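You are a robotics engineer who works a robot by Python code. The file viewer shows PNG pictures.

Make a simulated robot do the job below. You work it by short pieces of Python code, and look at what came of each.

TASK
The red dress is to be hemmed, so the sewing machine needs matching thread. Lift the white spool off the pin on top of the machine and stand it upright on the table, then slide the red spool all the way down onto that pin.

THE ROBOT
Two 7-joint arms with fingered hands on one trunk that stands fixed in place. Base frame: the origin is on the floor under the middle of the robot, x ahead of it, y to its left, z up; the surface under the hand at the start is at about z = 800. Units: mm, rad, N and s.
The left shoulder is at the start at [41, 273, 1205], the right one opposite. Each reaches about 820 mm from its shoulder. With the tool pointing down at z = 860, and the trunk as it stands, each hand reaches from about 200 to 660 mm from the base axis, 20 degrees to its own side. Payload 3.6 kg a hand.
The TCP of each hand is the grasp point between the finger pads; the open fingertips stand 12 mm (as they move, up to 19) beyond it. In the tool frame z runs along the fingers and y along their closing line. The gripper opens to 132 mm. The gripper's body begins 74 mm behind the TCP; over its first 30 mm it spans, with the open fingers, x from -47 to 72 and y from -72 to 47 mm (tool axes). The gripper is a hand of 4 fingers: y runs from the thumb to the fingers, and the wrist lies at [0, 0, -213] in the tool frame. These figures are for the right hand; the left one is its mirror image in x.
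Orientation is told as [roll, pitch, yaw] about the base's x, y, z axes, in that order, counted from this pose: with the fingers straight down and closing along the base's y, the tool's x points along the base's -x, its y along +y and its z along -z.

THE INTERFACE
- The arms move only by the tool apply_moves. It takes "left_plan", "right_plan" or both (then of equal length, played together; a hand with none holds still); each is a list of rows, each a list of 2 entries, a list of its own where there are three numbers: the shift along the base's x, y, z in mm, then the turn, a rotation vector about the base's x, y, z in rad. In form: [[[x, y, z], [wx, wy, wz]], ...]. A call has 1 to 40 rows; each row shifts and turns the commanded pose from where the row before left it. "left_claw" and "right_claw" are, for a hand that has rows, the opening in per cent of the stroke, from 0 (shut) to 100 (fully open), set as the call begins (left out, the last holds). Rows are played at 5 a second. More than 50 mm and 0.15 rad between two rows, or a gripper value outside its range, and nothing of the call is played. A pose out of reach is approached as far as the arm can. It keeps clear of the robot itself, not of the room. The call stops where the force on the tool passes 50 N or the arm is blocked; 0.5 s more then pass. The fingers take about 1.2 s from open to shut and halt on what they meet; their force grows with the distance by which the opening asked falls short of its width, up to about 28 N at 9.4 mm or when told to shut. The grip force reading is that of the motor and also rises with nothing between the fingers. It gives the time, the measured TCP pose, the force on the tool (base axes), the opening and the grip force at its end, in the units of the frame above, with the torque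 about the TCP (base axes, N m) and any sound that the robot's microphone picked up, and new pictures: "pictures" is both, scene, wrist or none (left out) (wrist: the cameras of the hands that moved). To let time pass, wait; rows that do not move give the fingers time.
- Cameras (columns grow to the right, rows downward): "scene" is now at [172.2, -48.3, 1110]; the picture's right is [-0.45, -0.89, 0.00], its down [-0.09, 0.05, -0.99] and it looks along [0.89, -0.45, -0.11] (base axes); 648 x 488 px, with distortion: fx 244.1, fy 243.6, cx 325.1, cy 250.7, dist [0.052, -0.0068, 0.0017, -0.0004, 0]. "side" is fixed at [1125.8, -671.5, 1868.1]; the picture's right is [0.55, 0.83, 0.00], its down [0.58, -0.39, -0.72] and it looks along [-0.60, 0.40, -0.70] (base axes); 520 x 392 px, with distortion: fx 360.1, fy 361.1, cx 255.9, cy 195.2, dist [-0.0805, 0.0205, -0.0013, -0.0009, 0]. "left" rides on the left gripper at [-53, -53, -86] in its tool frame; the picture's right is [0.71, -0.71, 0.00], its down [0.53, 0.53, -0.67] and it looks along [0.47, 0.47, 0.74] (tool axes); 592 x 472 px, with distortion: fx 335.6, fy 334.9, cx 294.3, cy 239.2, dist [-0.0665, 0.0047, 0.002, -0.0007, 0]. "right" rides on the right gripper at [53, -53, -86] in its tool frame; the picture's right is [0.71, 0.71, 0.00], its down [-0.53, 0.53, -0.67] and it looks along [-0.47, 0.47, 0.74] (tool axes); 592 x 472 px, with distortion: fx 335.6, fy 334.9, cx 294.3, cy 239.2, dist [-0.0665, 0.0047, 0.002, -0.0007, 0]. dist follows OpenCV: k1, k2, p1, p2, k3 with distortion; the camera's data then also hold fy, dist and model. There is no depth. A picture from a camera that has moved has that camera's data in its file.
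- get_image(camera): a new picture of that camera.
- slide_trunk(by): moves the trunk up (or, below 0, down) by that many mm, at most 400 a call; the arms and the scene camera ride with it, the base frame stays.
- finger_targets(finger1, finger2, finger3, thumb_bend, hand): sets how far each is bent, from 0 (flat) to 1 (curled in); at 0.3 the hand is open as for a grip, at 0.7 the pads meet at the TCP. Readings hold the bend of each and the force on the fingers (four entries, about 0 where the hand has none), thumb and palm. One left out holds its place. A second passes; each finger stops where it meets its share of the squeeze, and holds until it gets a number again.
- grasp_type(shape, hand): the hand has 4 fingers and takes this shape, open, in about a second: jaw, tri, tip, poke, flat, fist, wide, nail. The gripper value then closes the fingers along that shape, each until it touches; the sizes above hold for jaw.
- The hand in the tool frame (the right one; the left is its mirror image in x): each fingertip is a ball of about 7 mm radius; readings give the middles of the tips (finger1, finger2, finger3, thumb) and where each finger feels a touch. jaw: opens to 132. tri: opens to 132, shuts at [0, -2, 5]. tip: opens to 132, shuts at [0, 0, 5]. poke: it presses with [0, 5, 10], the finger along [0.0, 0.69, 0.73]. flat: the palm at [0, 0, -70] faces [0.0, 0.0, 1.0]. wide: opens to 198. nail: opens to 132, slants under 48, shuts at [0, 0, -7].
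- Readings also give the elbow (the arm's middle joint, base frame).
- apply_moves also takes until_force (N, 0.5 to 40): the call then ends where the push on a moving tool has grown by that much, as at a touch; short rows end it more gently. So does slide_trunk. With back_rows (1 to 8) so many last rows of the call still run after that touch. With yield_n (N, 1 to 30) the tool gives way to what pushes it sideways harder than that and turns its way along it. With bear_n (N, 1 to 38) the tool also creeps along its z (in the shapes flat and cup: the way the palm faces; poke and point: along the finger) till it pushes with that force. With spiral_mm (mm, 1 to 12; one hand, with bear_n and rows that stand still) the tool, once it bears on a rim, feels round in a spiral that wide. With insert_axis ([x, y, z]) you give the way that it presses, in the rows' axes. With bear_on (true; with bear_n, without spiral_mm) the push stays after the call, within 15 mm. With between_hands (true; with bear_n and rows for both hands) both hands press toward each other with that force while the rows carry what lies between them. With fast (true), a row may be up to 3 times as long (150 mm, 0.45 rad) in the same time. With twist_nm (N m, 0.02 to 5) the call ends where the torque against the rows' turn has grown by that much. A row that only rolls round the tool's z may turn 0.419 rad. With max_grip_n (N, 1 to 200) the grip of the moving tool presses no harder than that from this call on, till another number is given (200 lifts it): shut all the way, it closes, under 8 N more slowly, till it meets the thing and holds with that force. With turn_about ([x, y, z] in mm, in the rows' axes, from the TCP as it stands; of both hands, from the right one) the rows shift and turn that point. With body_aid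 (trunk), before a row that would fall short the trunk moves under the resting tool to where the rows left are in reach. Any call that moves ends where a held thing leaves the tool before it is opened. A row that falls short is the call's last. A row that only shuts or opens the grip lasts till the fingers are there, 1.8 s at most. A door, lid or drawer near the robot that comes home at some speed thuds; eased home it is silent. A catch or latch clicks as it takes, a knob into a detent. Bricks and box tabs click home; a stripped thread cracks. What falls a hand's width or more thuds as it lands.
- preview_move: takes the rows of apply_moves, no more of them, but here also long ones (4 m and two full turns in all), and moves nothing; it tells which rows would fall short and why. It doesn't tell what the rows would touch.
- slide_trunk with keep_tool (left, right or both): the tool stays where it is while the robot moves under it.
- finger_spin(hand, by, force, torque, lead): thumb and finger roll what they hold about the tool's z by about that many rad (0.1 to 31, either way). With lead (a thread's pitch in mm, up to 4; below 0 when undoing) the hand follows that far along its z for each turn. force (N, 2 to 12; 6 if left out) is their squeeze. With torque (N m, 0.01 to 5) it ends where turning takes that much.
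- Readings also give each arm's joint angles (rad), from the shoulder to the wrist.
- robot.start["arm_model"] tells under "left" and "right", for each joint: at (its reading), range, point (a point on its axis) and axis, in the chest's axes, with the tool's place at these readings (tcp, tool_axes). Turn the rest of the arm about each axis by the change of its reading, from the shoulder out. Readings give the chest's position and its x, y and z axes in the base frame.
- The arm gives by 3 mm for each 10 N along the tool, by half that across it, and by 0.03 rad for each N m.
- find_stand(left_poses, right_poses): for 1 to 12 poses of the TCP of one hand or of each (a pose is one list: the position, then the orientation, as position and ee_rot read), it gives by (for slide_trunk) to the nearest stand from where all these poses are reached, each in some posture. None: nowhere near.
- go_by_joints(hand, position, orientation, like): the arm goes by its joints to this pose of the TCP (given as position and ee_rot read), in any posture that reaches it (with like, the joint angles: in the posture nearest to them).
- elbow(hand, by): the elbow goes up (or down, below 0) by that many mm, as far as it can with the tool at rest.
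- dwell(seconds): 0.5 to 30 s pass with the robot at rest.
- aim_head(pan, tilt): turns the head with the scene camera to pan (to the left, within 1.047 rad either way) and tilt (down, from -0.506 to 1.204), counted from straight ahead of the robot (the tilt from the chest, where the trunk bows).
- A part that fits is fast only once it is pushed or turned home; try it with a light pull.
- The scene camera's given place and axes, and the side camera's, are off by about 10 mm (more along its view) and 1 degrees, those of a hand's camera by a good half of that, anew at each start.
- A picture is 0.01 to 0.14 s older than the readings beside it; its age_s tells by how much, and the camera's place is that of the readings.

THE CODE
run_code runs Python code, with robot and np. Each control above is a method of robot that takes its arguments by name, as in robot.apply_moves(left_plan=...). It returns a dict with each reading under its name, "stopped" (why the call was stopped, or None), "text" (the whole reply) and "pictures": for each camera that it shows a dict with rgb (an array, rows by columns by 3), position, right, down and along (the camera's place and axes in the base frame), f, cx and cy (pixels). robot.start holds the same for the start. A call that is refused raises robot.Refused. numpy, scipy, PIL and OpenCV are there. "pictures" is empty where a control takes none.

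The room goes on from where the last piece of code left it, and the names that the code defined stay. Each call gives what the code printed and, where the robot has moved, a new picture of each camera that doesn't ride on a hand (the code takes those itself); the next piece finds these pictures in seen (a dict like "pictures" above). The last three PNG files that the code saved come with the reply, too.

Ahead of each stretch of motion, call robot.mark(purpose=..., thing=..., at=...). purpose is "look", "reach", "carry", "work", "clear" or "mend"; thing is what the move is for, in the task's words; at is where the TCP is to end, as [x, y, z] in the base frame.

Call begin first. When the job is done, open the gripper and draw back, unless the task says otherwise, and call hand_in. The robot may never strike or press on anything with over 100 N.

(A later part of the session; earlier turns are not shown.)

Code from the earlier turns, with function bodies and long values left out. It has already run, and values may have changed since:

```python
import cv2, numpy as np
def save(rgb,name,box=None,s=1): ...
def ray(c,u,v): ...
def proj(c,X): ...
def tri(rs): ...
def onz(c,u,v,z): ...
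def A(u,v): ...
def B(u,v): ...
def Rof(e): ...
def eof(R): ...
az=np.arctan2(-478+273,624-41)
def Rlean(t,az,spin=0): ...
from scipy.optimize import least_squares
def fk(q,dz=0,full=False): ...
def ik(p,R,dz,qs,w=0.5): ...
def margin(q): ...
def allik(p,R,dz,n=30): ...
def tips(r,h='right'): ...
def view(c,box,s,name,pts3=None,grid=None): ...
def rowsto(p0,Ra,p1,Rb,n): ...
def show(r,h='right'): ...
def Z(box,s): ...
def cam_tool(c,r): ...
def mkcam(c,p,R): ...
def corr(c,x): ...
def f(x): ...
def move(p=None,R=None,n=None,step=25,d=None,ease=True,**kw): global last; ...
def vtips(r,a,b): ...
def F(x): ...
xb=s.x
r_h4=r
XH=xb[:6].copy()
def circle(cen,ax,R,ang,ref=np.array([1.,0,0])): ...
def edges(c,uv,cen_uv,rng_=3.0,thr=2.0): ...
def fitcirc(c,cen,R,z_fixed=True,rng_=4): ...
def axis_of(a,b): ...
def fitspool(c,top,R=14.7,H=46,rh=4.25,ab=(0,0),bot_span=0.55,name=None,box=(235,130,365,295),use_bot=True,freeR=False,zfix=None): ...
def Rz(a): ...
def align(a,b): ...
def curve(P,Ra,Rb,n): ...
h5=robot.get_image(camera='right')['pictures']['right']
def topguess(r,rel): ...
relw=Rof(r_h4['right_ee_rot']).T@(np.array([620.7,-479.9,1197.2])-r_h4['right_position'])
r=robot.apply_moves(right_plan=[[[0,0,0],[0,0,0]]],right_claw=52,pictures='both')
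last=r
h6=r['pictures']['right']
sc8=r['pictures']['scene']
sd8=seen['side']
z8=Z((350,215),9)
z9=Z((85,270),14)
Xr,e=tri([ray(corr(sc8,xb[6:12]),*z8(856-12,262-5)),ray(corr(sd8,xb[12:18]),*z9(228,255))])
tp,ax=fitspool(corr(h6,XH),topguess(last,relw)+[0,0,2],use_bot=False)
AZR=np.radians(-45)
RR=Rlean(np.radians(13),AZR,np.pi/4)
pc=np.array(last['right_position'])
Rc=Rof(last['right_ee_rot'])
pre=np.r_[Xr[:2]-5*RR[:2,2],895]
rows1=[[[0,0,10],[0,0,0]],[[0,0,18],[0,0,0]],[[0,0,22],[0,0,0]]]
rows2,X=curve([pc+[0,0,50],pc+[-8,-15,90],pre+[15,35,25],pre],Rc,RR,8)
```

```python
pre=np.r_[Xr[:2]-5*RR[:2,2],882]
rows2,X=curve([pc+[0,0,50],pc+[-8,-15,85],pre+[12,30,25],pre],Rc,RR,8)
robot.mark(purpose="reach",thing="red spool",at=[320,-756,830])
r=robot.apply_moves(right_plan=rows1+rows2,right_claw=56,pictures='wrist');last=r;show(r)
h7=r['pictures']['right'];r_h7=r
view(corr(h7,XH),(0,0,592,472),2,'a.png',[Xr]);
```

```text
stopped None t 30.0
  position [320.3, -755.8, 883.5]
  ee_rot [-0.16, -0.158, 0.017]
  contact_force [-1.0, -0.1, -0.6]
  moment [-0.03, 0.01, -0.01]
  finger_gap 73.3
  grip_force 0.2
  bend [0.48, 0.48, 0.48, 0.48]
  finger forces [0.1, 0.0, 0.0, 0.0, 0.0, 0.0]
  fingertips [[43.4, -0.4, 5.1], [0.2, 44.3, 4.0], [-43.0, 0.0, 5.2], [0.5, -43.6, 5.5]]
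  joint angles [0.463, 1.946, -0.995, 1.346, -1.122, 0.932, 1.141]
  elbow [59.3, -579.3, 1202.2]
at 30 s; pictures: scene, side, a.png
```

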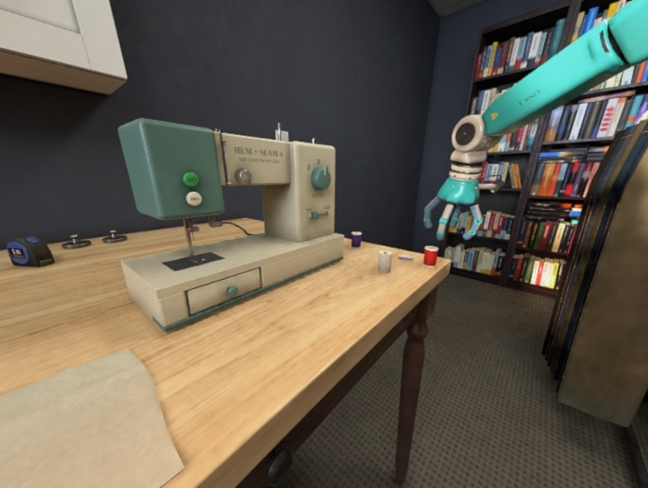

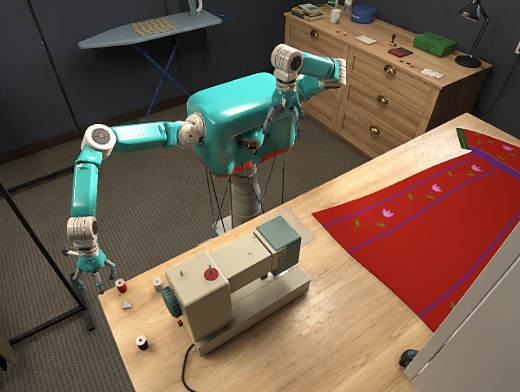

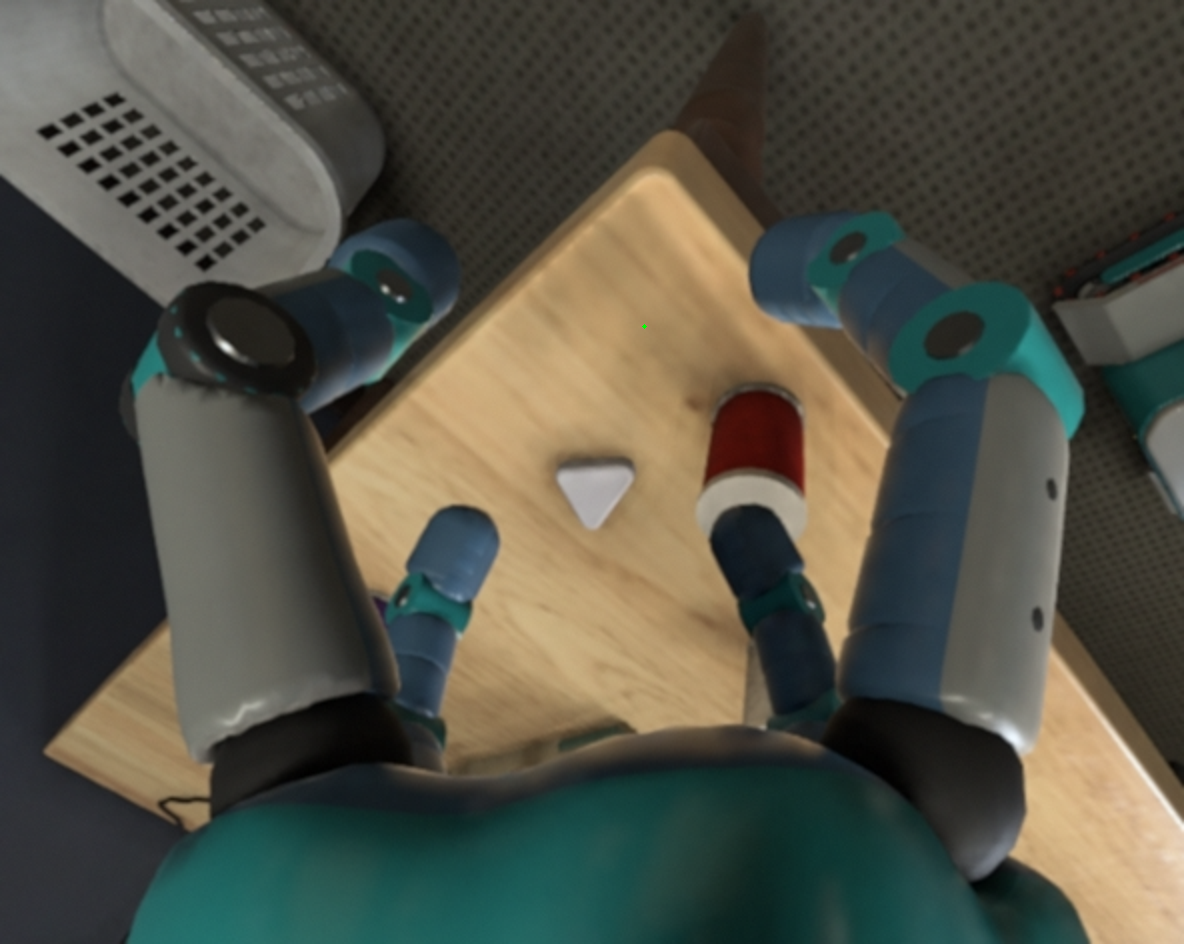

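```python
print(r['text'])
sc9=seen['scene'];sd9=seen['side']
h7b=robot.get_image(camera='right')['pictures']['right']
print('diff',np.abs(h7b['rgb'].astype(float)-h7['rgb'])[185:275,340:410].mean())
view(corr(h7b,XH),(325,175,425,295),8,'a.png')
view(corr(sc9,xb[6:12]),(370,195,490,285),9,'b.png',vtips(last,*xb[18:20]))
view(corr(sd9,xb[12:18]),(70,255,175,320),10,'c.png',vtips(last,*xb[18:20]));
```

```text
time_s: 30.0
left_position: [351.1, -56.3, 1233.6]
left_ee_rot: [0.0, 0.002, 0.001]
left_contact_force: [-0.6, -0.9, -0.6]
left_moment: [-0.03, 0.01, 0.02]
left_finger_gap: 131.9
left_grip_force: 0.1
left_shape: jaw
left_bend: [0.3, 0.3, 0.3, 0.3]
left_finger forces: [0.0, 0.0, 0.0, 0.0, 0.0, 0.1]
left_fingertips: [[-73.3, -0.1, 5.0], [0.7, 73.0, 5.4], [72.9, 0.2, 5.2], [0.0, -73.1, 5.1]]
left_joint angles: [2.255, 0.318, -1.016, 1.054, -1.094, 2.009, -0.138]
left_elbow: [289.2, 192.5, 1311.5]
right_position: [320.3, -755.8, 883.5]
right_ee_rot: [-0.16, -0.158, 0.017]
right_contact_force: [-1.0, -0.1, -0.6]
right_moment: [-0.03, 0.01, -0.01]
right_finger_gap: 73.3
right_grip_force: 0.2
right_shape: jaw
right_bend: [0.48, 0.48, 0.48, 0.48]
right_finger forces: [0.1, 0.0, 0.0, 0.0, 0.0, 0.0]
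right_fingertips: [[43.4, -0.4, 5.1], [0.2, 44.3, 4.0], [-43.0, 0.0, 5.2], [0.5, -43.6, 5.5]]
right_joint angles: [0.463, 1.946, -0.995, 1.346, -1.122, 0.932, 1.141]
right_elbow: [59.3, -579.3, 1202.2]
right joints allow a turn about the tool's z of: [1.745, -4.014]
trunk travel left (down, up): [-376.0, 299.0]
chest position: [10.5, 0.6, 1100.2]
chest axes: [[0.9988, 0.0, -0.0493], [0.0, 1.0, 0.0001], [0.0493, -0.0001, 0.9988]]
head pan, tilt: [-0.85, 0.3]
diff 2.7483597883597883
at 30 s; pictures: a.png, b.png, c.png
```

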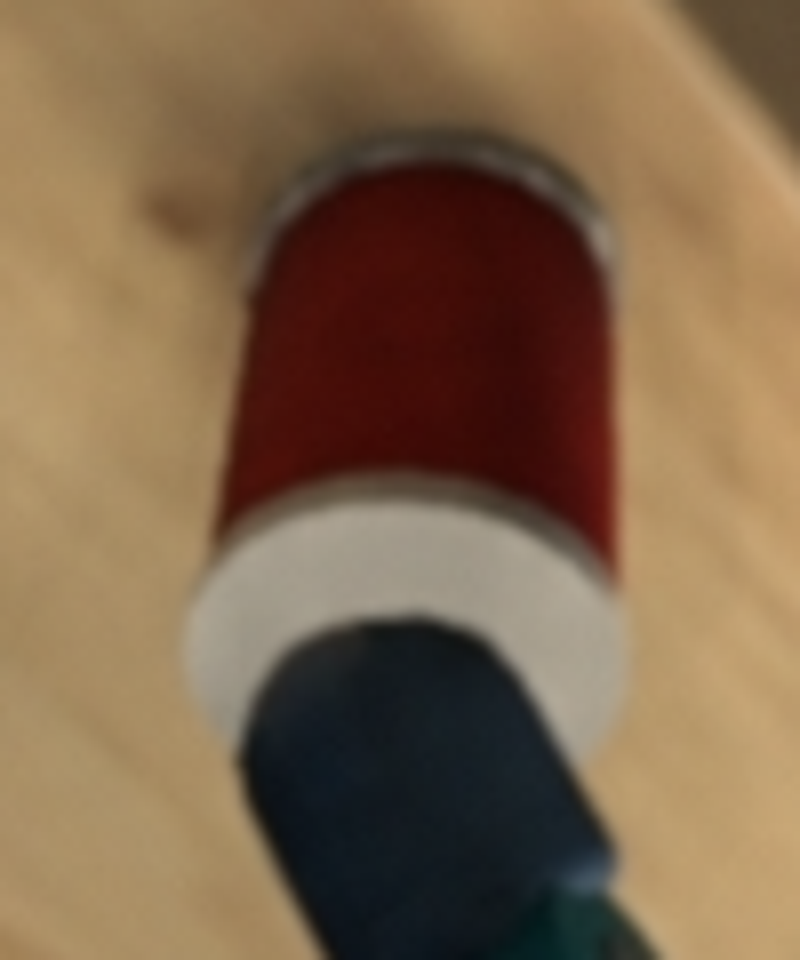

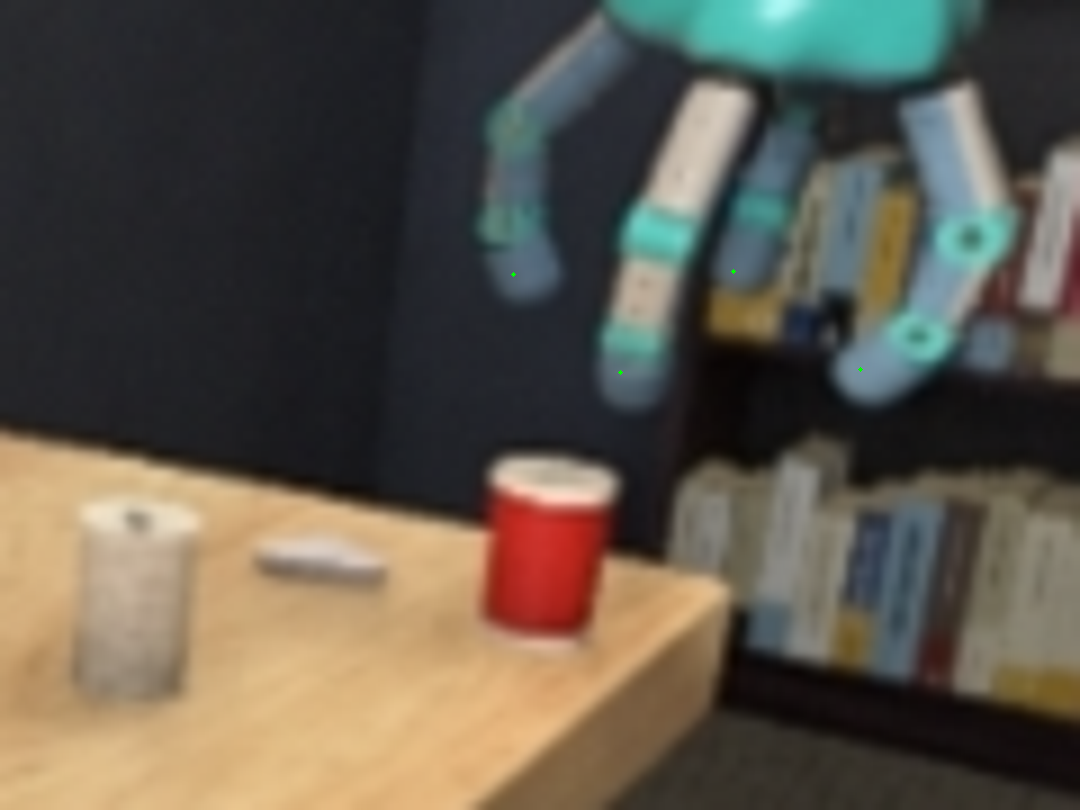

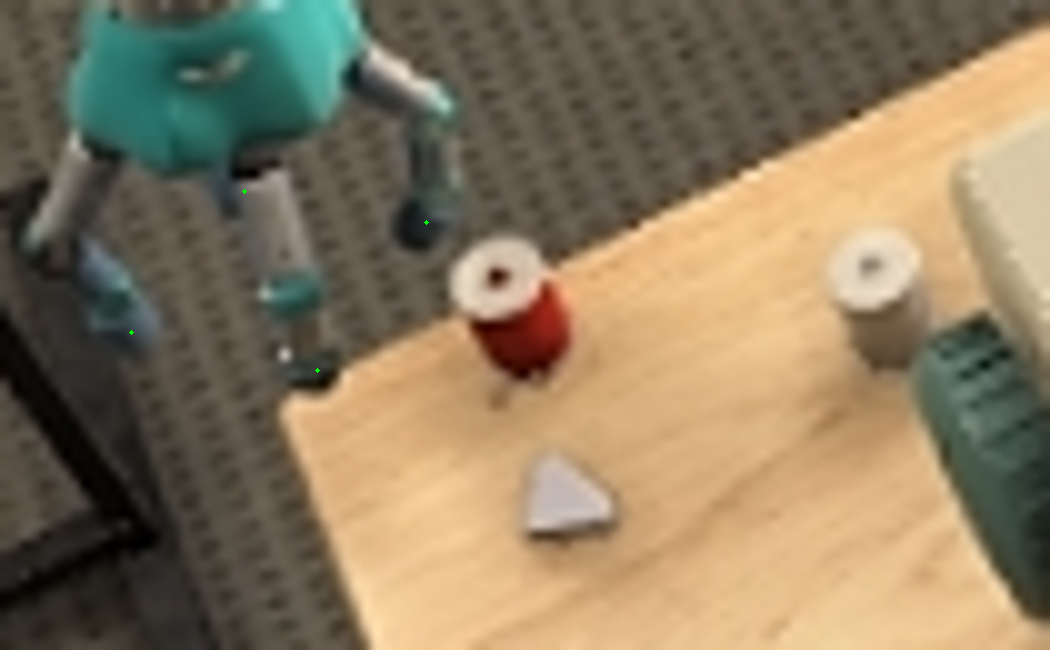

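```python
c=corr(h7b,XH);y1=Z((325,175),8);y2=Z((370,195),9);y3=Z((70,255),10)
print(tri([ray(corr(sc9,xb[6:12]),*y2(555-11,478-3)),ray(corr(sd9,xb[12:18]),*y3(497+5,278))]))
print(tri([ray(corr(sc9,xb[6:12]),*y2(555-11,478-3)),ray(corr(sd9,xb[12:18]),*y3(497+5,278)),ray(c,*y1(407,648))]))
print('white',tri([ray(corr(sc9,xb[6:12]),*y2(140-11,519-3)),ray(corr(sd9,xb[12:18]),*y3(872+5,266))]))
def circ3(c,uv,z):
    Q=np.array([onz(c,*y1(*p),z) for p in uv])
    s=least_squares(lambda x:np.linalg.norm(Q[:,:2]-x[:2],axis=1)-x[2],[*Q.mean(0)[:2],17]);return s.x,s.fun
topE=[(240,755),(198,700),(183,640),(215,575),(290,523),(390,500),(500,520),(590,575),(632,660),(590,755)]
botE=[(246,280),(265,215),(330,158),(430,130),(530,152),(595,205),(618,265)]
for z in [838,840,842,844]: print(z,circ3(c,topE,z))
print(circ3(c,botE,795.4))
```

```text
(array([ 333.92, -696.97,  838.99]), [np.float64(0.7097886716902414), np.float64(0.7097886716904385)])
(array([ 334.28, -697.1 ,  839.21]), [np.float64(0.8929601388748342), np.float64(0.6513659837270119), np.float64(0.48850491648886185)])
white (array([ 399.71, -588.81,  839.76]), [np.float64(0.3348043405565213), np.float64(0.33480434055660535)])
838 (array([ 336.78, -694.84,   15.09]), array([ 0.06, -0.01,  0.22, -0.15, -0.23,  0.1 , -0.  ,  0.11,  0.12, -0.22]))
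840 (array([ 335.57, -696.33,   14.87]), array([ 0.06, -0.01,  0.22, -0.14, -0.23,  0.1 , -0.  ,  0.11,  0.12, -0.21]))
842 (array([ 334.35, -697.82,   14.65]), array([ 0.06, -0.01,  0.21, -0.14, -0.22,  0.1 , -0.  ,  0.1 ,  0.12, -0.21]))
844 (array([ 333.13, -699.31,   14.43]), array([ 0.06, -0.01,  0.21, -0.14, -0.22,  0.1 , -0.  ,  0.1 ,  0.11, -0.21]))
(array([ 335.91, -696.36,   14.7 ]), array([ 0.12, -0.02, -0.23,  0.1 ,  0.11,  0.06, -0.13]))
at 30 s; pictures: none, as the robot has not moved
```

```python
Xr=np.array([335.2,-696.6,840.4])
G=np.r_[Xr[:2]-6*RR[:2,2],830]
robot.mark(purpose="reach",thing="red spool",at=[float(v) for v in G])
pc=np.array(last['right_position']);Rc=Rof(last['right_ee_rot'])
rows,X=curve([pc,[G[0],G[1]-4,887],[G[0],G[1],886],[G[0],G[1],860]],Rc,RR,6);print(X)
r=robot.apply_moves(right_plan=rows,pictures='wrist');last=r;show(r)
h8=r['pictures']['right'];r_h8=r
view(corr(h8,XH),(0,0,592,472),2,'a.png',[Xr]);
tp,ax=fitspool(corr(h8,XH),Xr,use_bot=False,name='b.png',box=(250,110,370,250))
```

```text
[[ 320.3  -755.8   883.5 ]
 [ 324.64 -738.18  884.51]
 [ 329.29 -718.78  884.91]
 [ 332.5  -704.66  882.81]
 [ 333.9  -697.86  876.88]
 [ 334.22 -695.89  868.12]
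 [ 334.25 -695.65  860.  ]]
stopped None t 31.5
  position [334.4, -696.7, 858.7]
  ee_rot [-0.162, -0.157, 0.007]
  contact_force [-0.1, 0.0, 0.2]
  moment [0.0, -0.03, 0.0]
  finger_gap 73.3
  grip_force 0.0
  bend [0.48, 0.48, 0.48, 0.48]
  finger forces [0.0, 0.1, 0.0, 0.1, 0.0, 0.0]
  fingertips [[43.4, -0.4, 5.1], [0.2, 44.3, 4.0], [-43.0, 0.0, 5.2], [0.5, -43.6, 5.5]]
  joint angles [0.442, 1.955, -0.962, 1.583, -1.299, 0.864, 1.435]
  elbow [56.9, -578.1, 1200.0]
top [ 335.32 -698.63  840.19] tilt deg [-0.07  0.8 ] R 14.7 bottom [ 335.38 -699.28  794.19] res 0.098
at 32 s; pictures: scene, side, a.png, b.png
```

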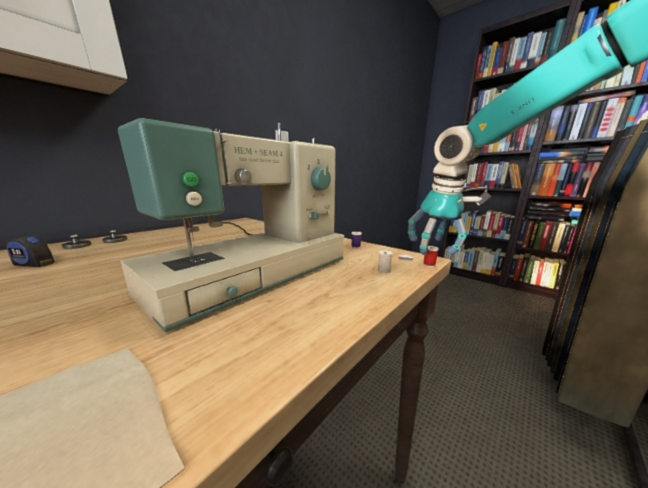

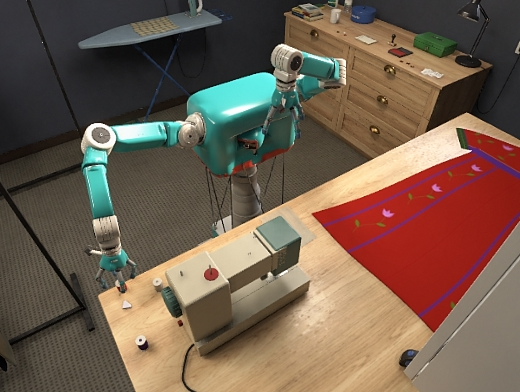

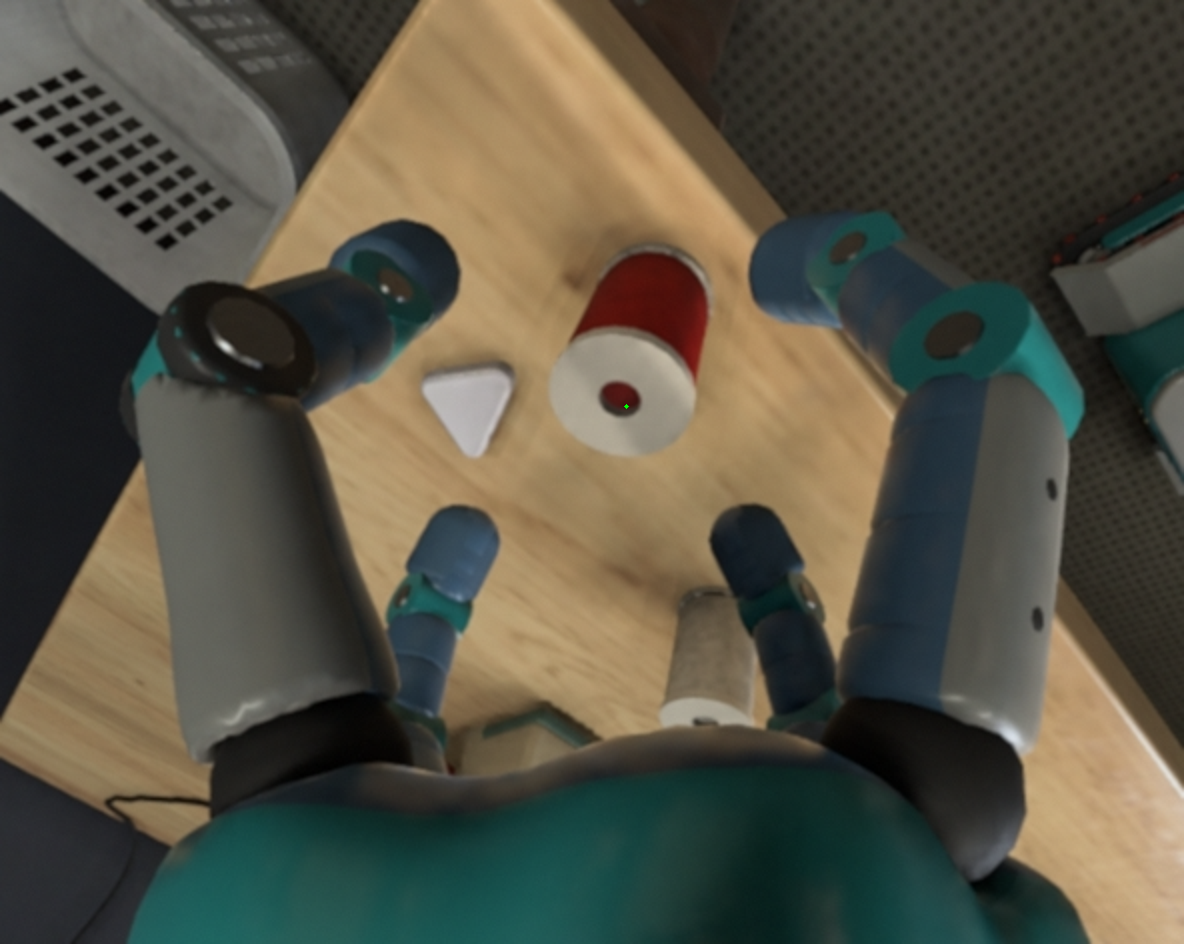

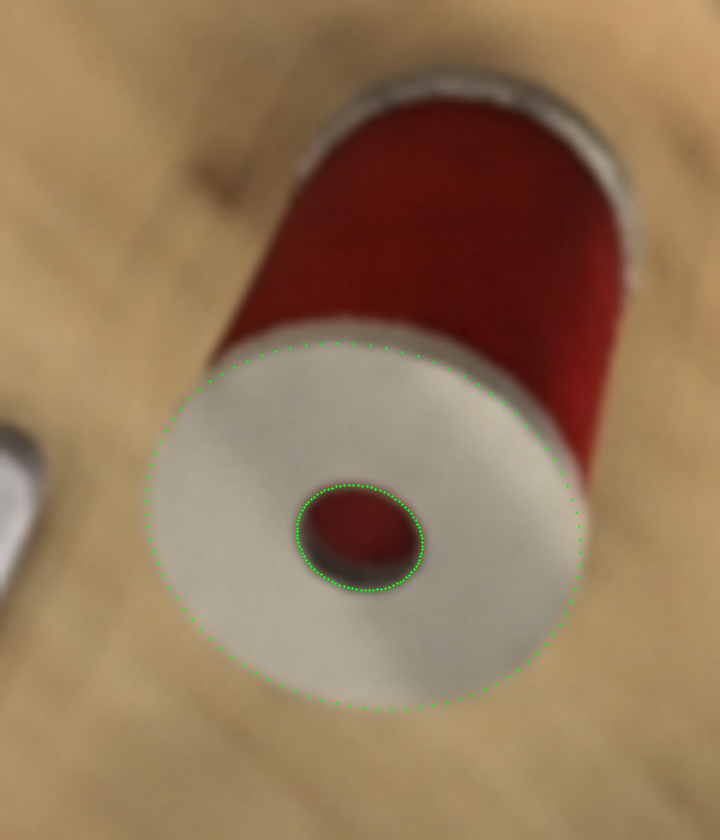

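```python
r=move(d=[0.3,-1.0,-29],n=3,pictures='wrist')
tp,ax=fitspool(corr(r['pictures']['right'],XH),np.array([335.3,-698.4,840.2]),use_bot=False)
off=tp[:2]-(np.array(r['right_position'])+6*Rof(r['right_ee_rot'])[:,2])[:2];print('offset',off)
if np.linalg.norm(off)<3:
    r=robot.apply_moves(right_plan=[[[0,0,0],[0,0,0]]],right_claw=0,max_grip_n=10,pictures='wrist');last=r;show(r)
h9=r['pictures']['right'];r_h9=r
view(h9,(0,0,592,472),2,'a.png')
tp,ax=fitspool(corr(h9,XH),tp,use_bot=False,name='b.png')
```

```text
stopped None t 32.5
  position [336.6, -698.6, 829.0]
  ee_rot [-0.162, -0.157, 0.008]
  contact_force [-0.2, -0.2, 0.3]
  moment [-0.03, -0.01, 0.0]
  finger_gap 73.3
  grip_force 0.1
  bend [0.48, 0.48, 0.48, 0.48]
  finger forces [0.0, 0.1, 0.1, 0.0, 0.1, 0.0]
  fingertips [[43.4, -0.4, 5.1], [0.2, 44.3, 4.0], [-43.0, 0.0, 5.2], [0.5, -43.6, 5.5]]
  joint angles [0.421, 1.894, -0.976, 1.56, -1.347, 0.824, 1.459]
  elbow [63.2, -583.5, 1185.2]
top [ 335.16 -696.69  840.04] tilt deg [0.07 1.01] R 14.7 bottom [ 335.11 -697.5   794.05] res 0.1
offset [-2.37  2.87]
top [ 335.19 -696.67  840.01] tilt deg [0.08 0.97] R 14.7 bottom [ 335.13 -697.45  794.02] res 0.098
at 33 s; pictures: scene, side, a.png, b.png
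```

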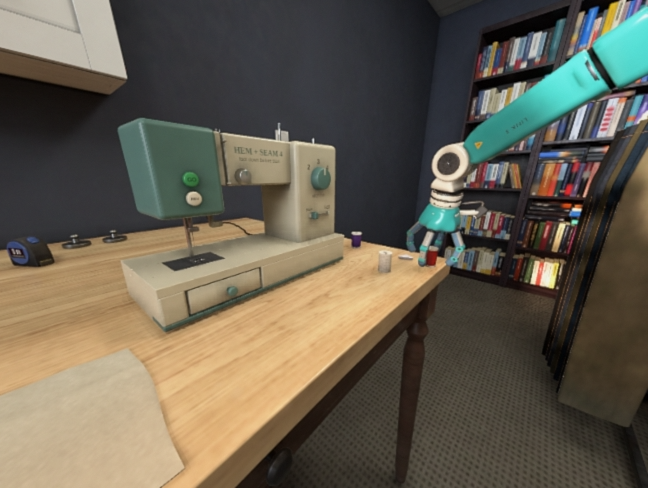

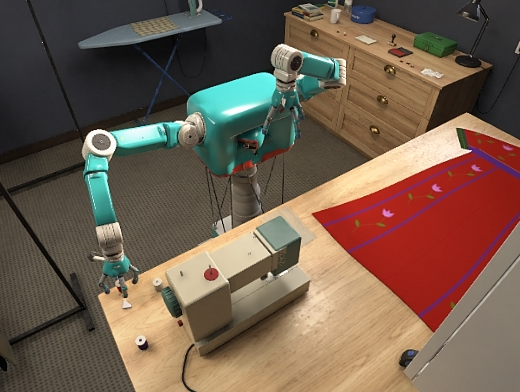

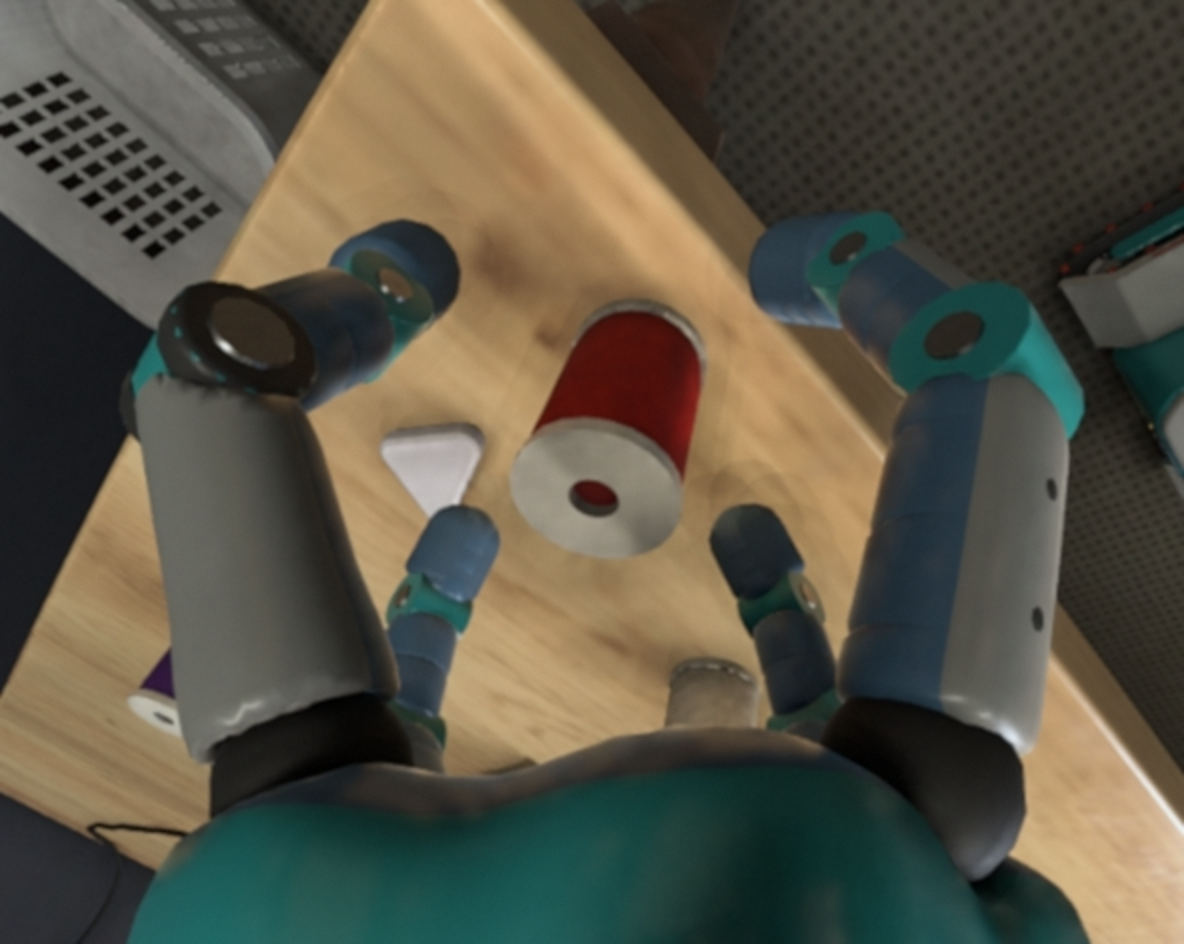

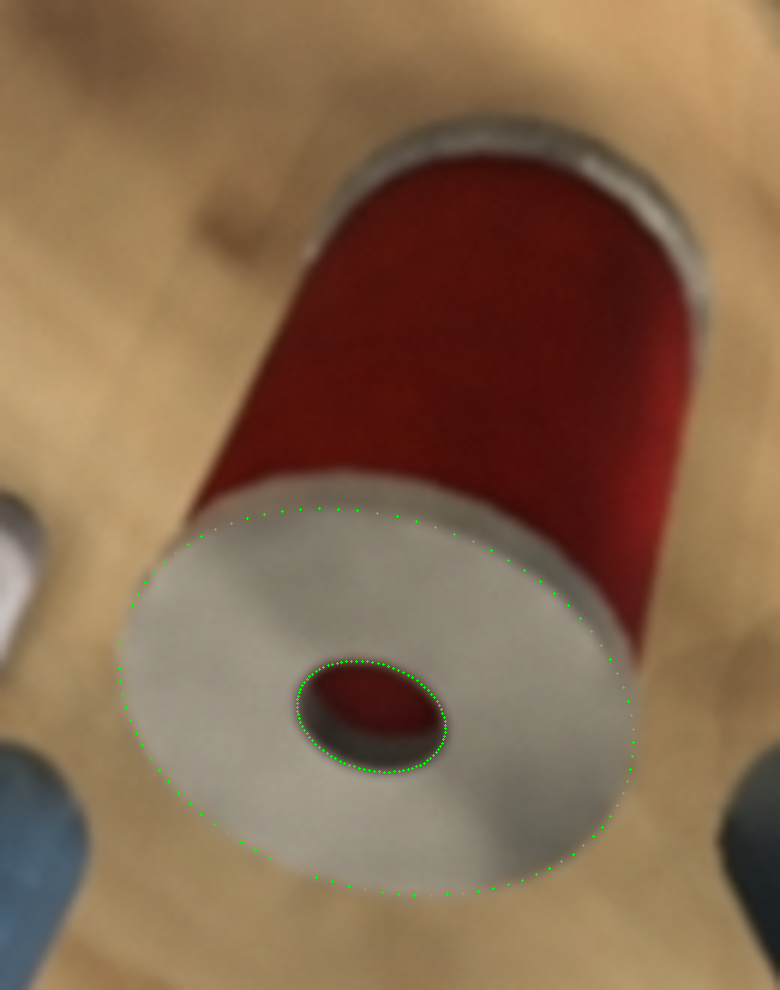

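```python
Z0=[[0,0,0],[0,0,0]]
r=robot.apply_moves(right_plan=[[[-2.2,2.4,0],[0,0,0]]]+[Z0]*7,right_claw=0,max_grip_n=10,pictures='wrist');last=r;show(r)
h9=r['pictures']['right'];r_h9=r
view(h9,(0,0,592,472),2,'a.png')
tp,ax=fitspool(corr(h9,XH),np.array([335.2,-696.8,840]),use_bot=False,name='b.png')
```

```text
stopped None t 34.6
  position [333.1, -694.5, 830.8]
  ee_rot [-0.162, -0.157, 0.007]
  contact_force [-0.4, -0.9, 0.7]
  moment [0.0, 0.02, 0.02]
  finger_gap 24.8
  grip_force 9.9
  bend [0.62, 0.62, 0.61, 0.62]
  finger forces [2.4, 2.1, 1.8, 0.1, 1.9, 0.1]
  fingertips [[18.5, 0.0, 6.0], [0.4, 20.3, 6.1], [-20.7, 0.1, 5.8], [0.1, -19.6, 5.9]]
  joint angles [0.415, 1.904, -0.977, 1.576, -1.346, 0.815, 1.466]
  elbow [60.6, -580.5, 1187.3]
top [ 336.35 -697.03  841.74] tilt deg [0.41 1.13] R 14.7 bottom [ 336.02 -697.94  795.75] res 0.111
at 35 s; pictures: scene, side, a.png, b.png
```

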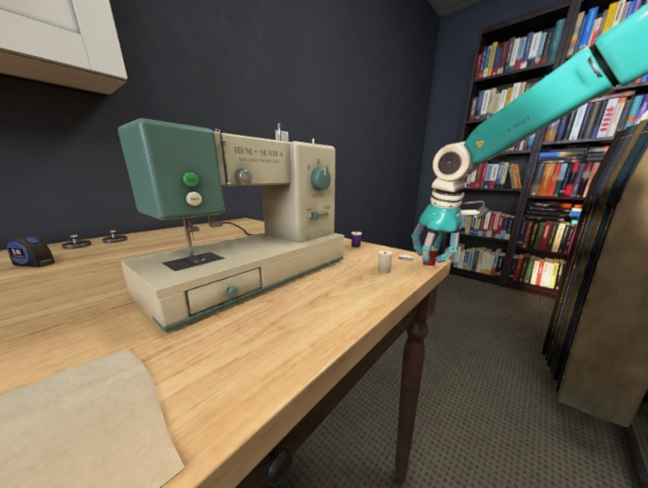

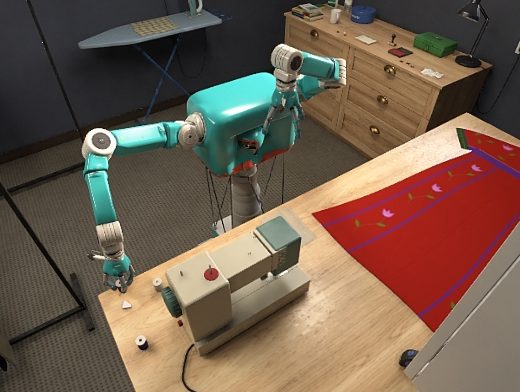

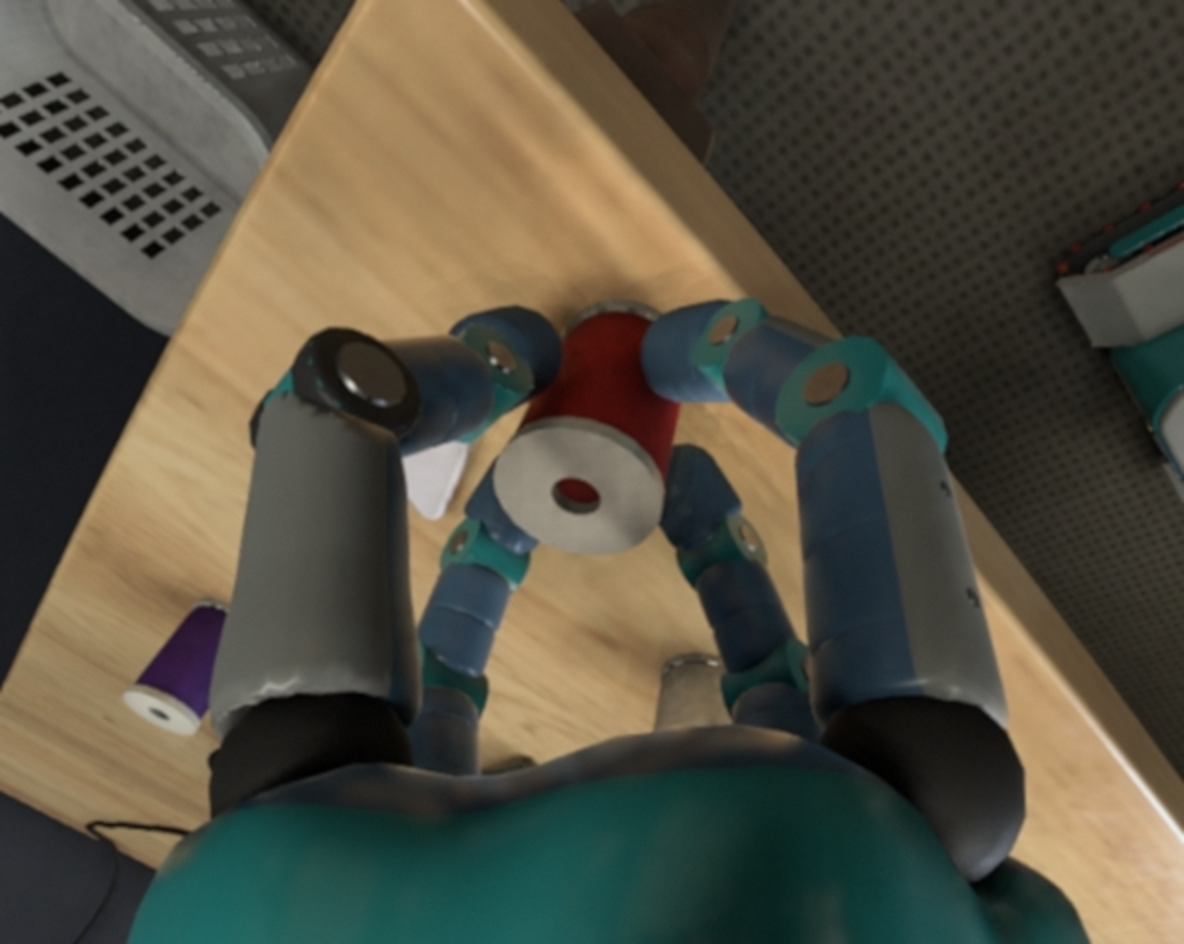

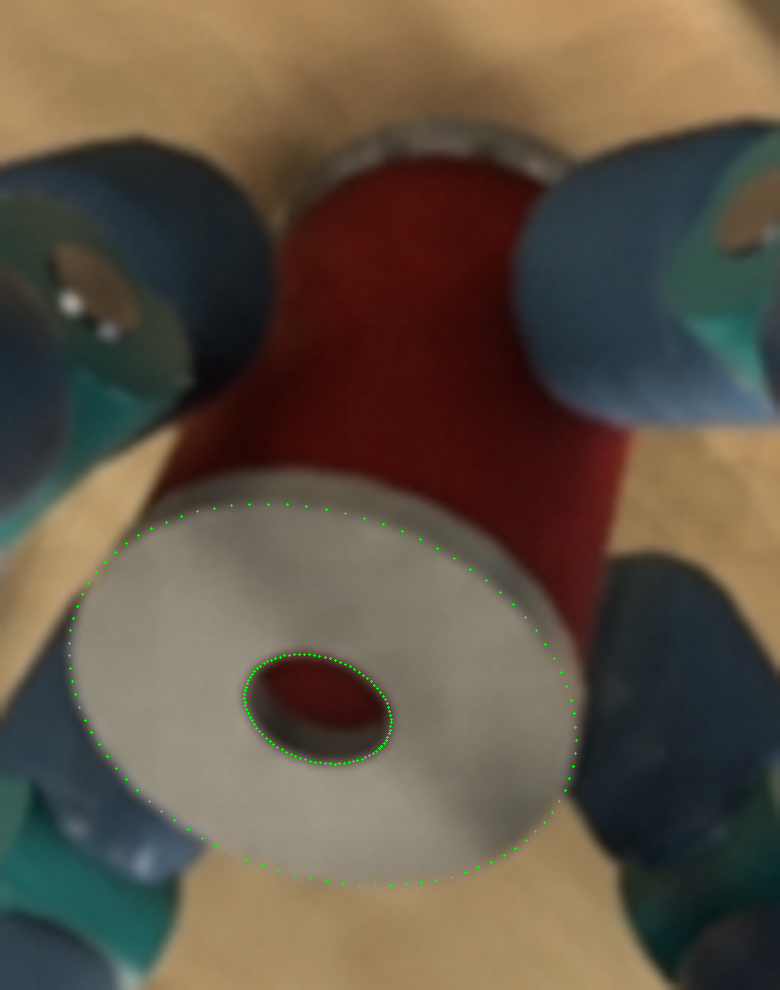

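```python
robot.mark(purpose="carry",thing="red spool",at=[620,-480,1110])
r=robot.apply_moves(right_plan=[Z0,[[0,0,6],[0,0,0]],[[0,0,14],[0,0,0]],[[0,0,20],[0,0,0]],[[0,0,20],[0,0,0]]],pictures='wrist');last=r;show(r)
relr=Rof(r_h9['right_ee_rot']).T@(tp-r_h9['right_position'])
h10=r['pictures']['right'];r_h10=r
tp,ax=fitspool(corr(h10,XH),topguess(r,relr),use_bot=False,name='b.png')
```

```text
stopped None t 36.1
  position [332.6, -696.7, 889.0]
  ee_rot [-0.162, -0.157, 0.007]
  contact_force [0.2, 0.3, -0.1]
  moment [0.01, -0.05, -0.06]
  finger_gap 24.6
  grip_force 7.2
  bend [0.63, 0.62, 0.62, 0.62]
  finger forces [7.2, 7.2, 6.1, 0.0, 6.7, 0.1]
  fingertips [[17.4, -0.3, 5.8], [-0.4, 18.5, 5.9], [-20.5, 0.0, 4.5], [0.1, -18.4, 4.8]]
  joint angles [0.45, 2.014, -0.934, 1.597, -1.243, 0.908, 1.403]
  elbow [51.8, -571.4, 1219.0]
top [ 334.72 -697.52  899.46] tilt deg [-1.86  2.71] R 14.7 bottom [ 336.21 -699.7   853.54] res 0.1
at 36 s; pictures: scene, side, b.png
```

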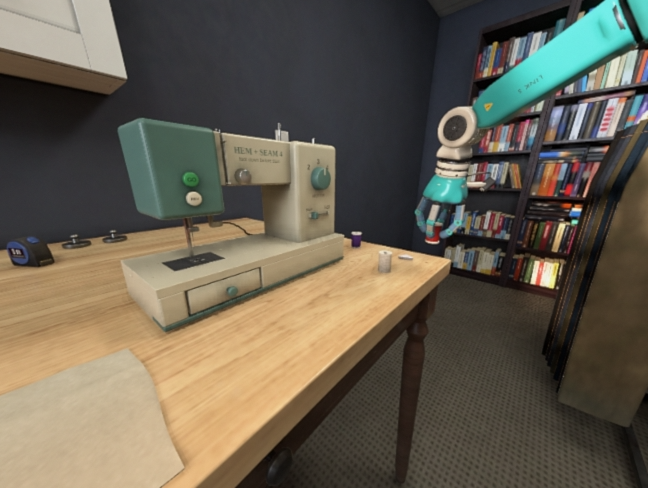

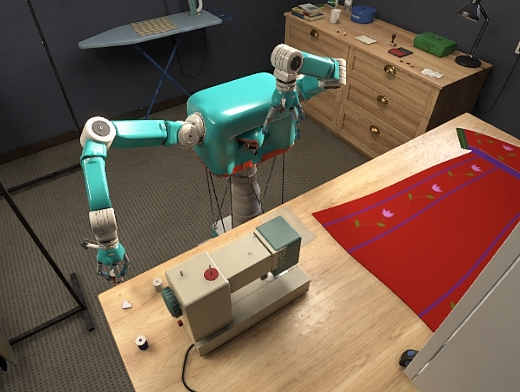

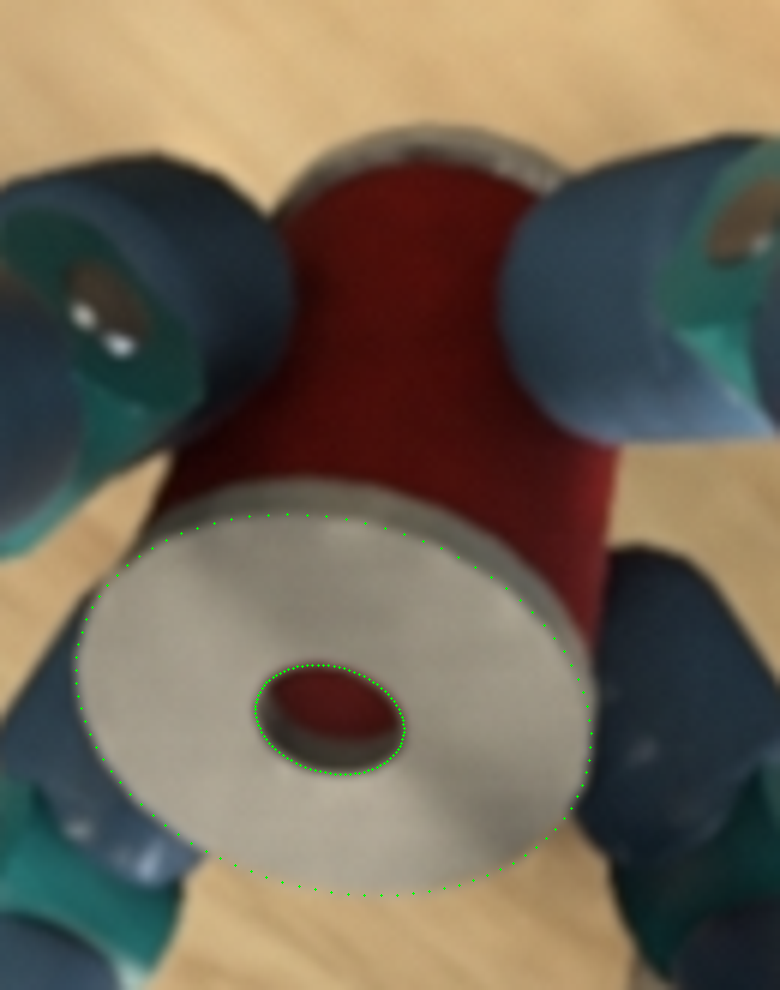

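```python
r=robot.slide_trunk(by=213);last=r;show(r);print(r['chest position'],r['trunk travel left (down, up)'])
h11=robot.get_image(camera='right')['pictures']['right'];r_h11=r
tp,ax=fitspool(corr(h11,XH),topguess(r,relr),use_bot=False,name='b.png')
Rc=Rof(r['right_ee_rot']);pc=np.array(r['right_position'])
bias_t=Rof(r_h8['right_ee_rot']).T@np.radians([0.0,0.8,0])
def held(tp,ax,r):
    R=Rof(r['right_ee_rot']);a=R.T@ax-bias_t;a/=np.linalg.norm(a)
    t=R.T@(tp-r['right_position']);return t,a,t-45*a
t_t,a_t,b_t=held(tp,ax,r);print(t_t,a_t,b_t)
Rv=align(Rc@a_t,np.array([0,0,1.]))@Rc
RP=Rz(az-np.arctan2(Rv[1,2],Rv[0,2]))@Rv
print('lean',np.degrees(np.arccos(-RP[2,2])),eof(RP))
PIN=np.array([621.0,-480.0,1113])
above=PIN+[0,0,36]-RP@b_t;print(above)
rows,X=curve([pc,pc+[30,25,100],[520,-560,1205],above],Rc,RP,14);print(X)
print(robot.preview_move(right_plan=rows+[[[0,0,-40],[0,0,0]]]*2)['text'])
```

```text
stopped None t 39.3
  position [333.1, -694.5, 1101.6]
  ee_rot [-0.162, -0.157, 0.007]
  contact_force [-0.5, 0.1, -0.7]
  moment [0.02, 0.05, -0.01]
  finger_gap 24.6
  grip_force 7.1
  bend [0.63, 0.62, 0.62, 0.62]
  finger forces [7.2, 7.0, 6.1, 0.1, 6.7, 0.0]
  fingertips [[17.4, -0.3, 5.8], [-0.4, 18.5, 5.9], [-20.5, 0.0, 4.5], [0.1, -18.4, 4.8]]
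  joint angles [0.218, 1.963, -0.693, 1.56, -1.283, 0.958, 1.428]
  elbow [46.4, -575.6, 1420.1]
[1.7, -0.8, 1311.0] [-589.0, 86.0]
top [ 335.36 -695.56 1112.75] tilt deg [-2.05  2.78] R 14.7 bottom [ 337.   -697.79 1066.84] res 0.098
[ -3.97  -2.78 -10.35] [-0.12 -0.13 -0.98] [ 1.48  2.87 33.96]
lean 10.05385696765214 [-0.13 -0.12  0.47]
[ 617.98 -479.92 1182.98]
[[ 333.1  -694.5  1101.6 ]
 [ 337.54 -690.91 1113.69]
 [ 345.11 -685.04 1127.84]
 [ 356.82 -676.23 1142.83]
 [ 373.34 -664.01 1157.37]
 [ 394.82 -648.25 1170.27]
 [ 420.77 -629.29 1180.66]
 [ 450.05 -607.86 1188.05]
 [ 481.02 -585.06 1192.38]
 [ 511.87 -562.13 1193.98]
 [ 540.87 -540.29 1193.4 ]
 [ 566.62 -520.59 1191.37]
 [ 588.23 -503.74 1188.56]
 [ 605.34 -490.15 1185.61]
 [ 617.98 -479.92 1182.98]]
every row is in reach
right fingertips at the last pose, as now bent (base frame): [[603.0, -490.0, 1096.0], [611.0, -465.0, 1096.0], [636.0, -472.0, 1102.0], [627.0, -498.0, 1102.0]]
at 39 s; pictures: scene, side, b.png
```

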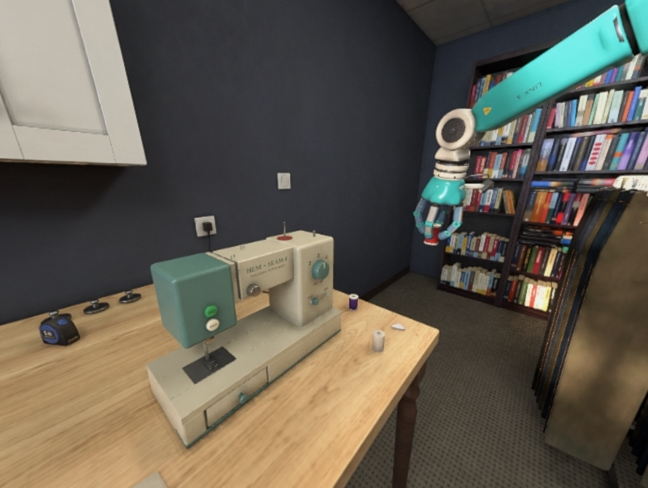

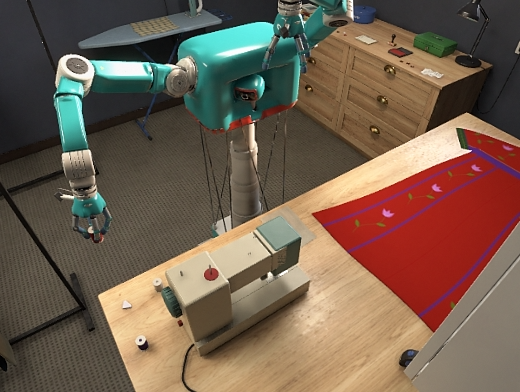

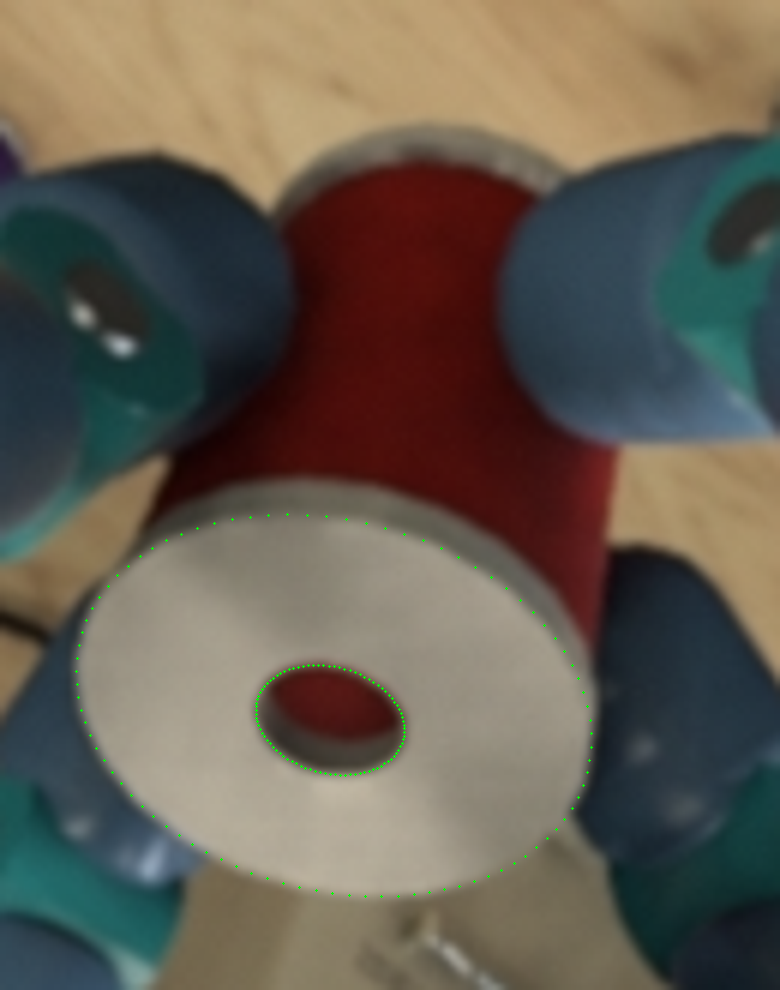

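```python
r=robot.apply_moves(right_plan=rows,pictures='both');last=r;show(r)
h12=robot.get_image(camera='right')['pictures']['right'];r_h12=r
view(h12,(0,0,592,472),2,'a.png')
tp,ax=fitspool(corr(h12,XH),topguess(r,t_t),use_bot=False,name='b.png',box=(235,70,385,290))
view(r['pictures']['scene'],(245,160,325,250),10,'c.png');
```

```text
stopped None t 43.2
  position [617.5, -480.7, 1186.7]
  ee_rot [-0.13, -0.121, 0.474]
  contact_force [0.8, -0.3, -0.6]
  moment [0.02, 0.02, 0.03]
  finger_gap 24.7
  grip_force 7.2
  bend [0.63, 0.62, 0.62, 0.62]
  finger forces [7.0, 6.6, 6.4, 0.0, 6.8, 0.0]
  fingertips [[17.4, -0.3, 5.8], [-0.4, 18.5, 5.9], [-20.5, 0.0, 4.5], [0.1, -18.4, 4.8]]
  joint angles [1.309, 0.935, -0.768, 0.775, -1.955, 1.667, 1.14]
  elbow [300.5, -454.5, 1332.3]
top [ 620.22 -480.77 1195.64] tilt deg [-1.81  1.  ] R 14.7 bottom [ 621.68 -481.58 1149.67] res 0.097
at 43 s; pictures: scene, side, a.png, b.png, c.png
```

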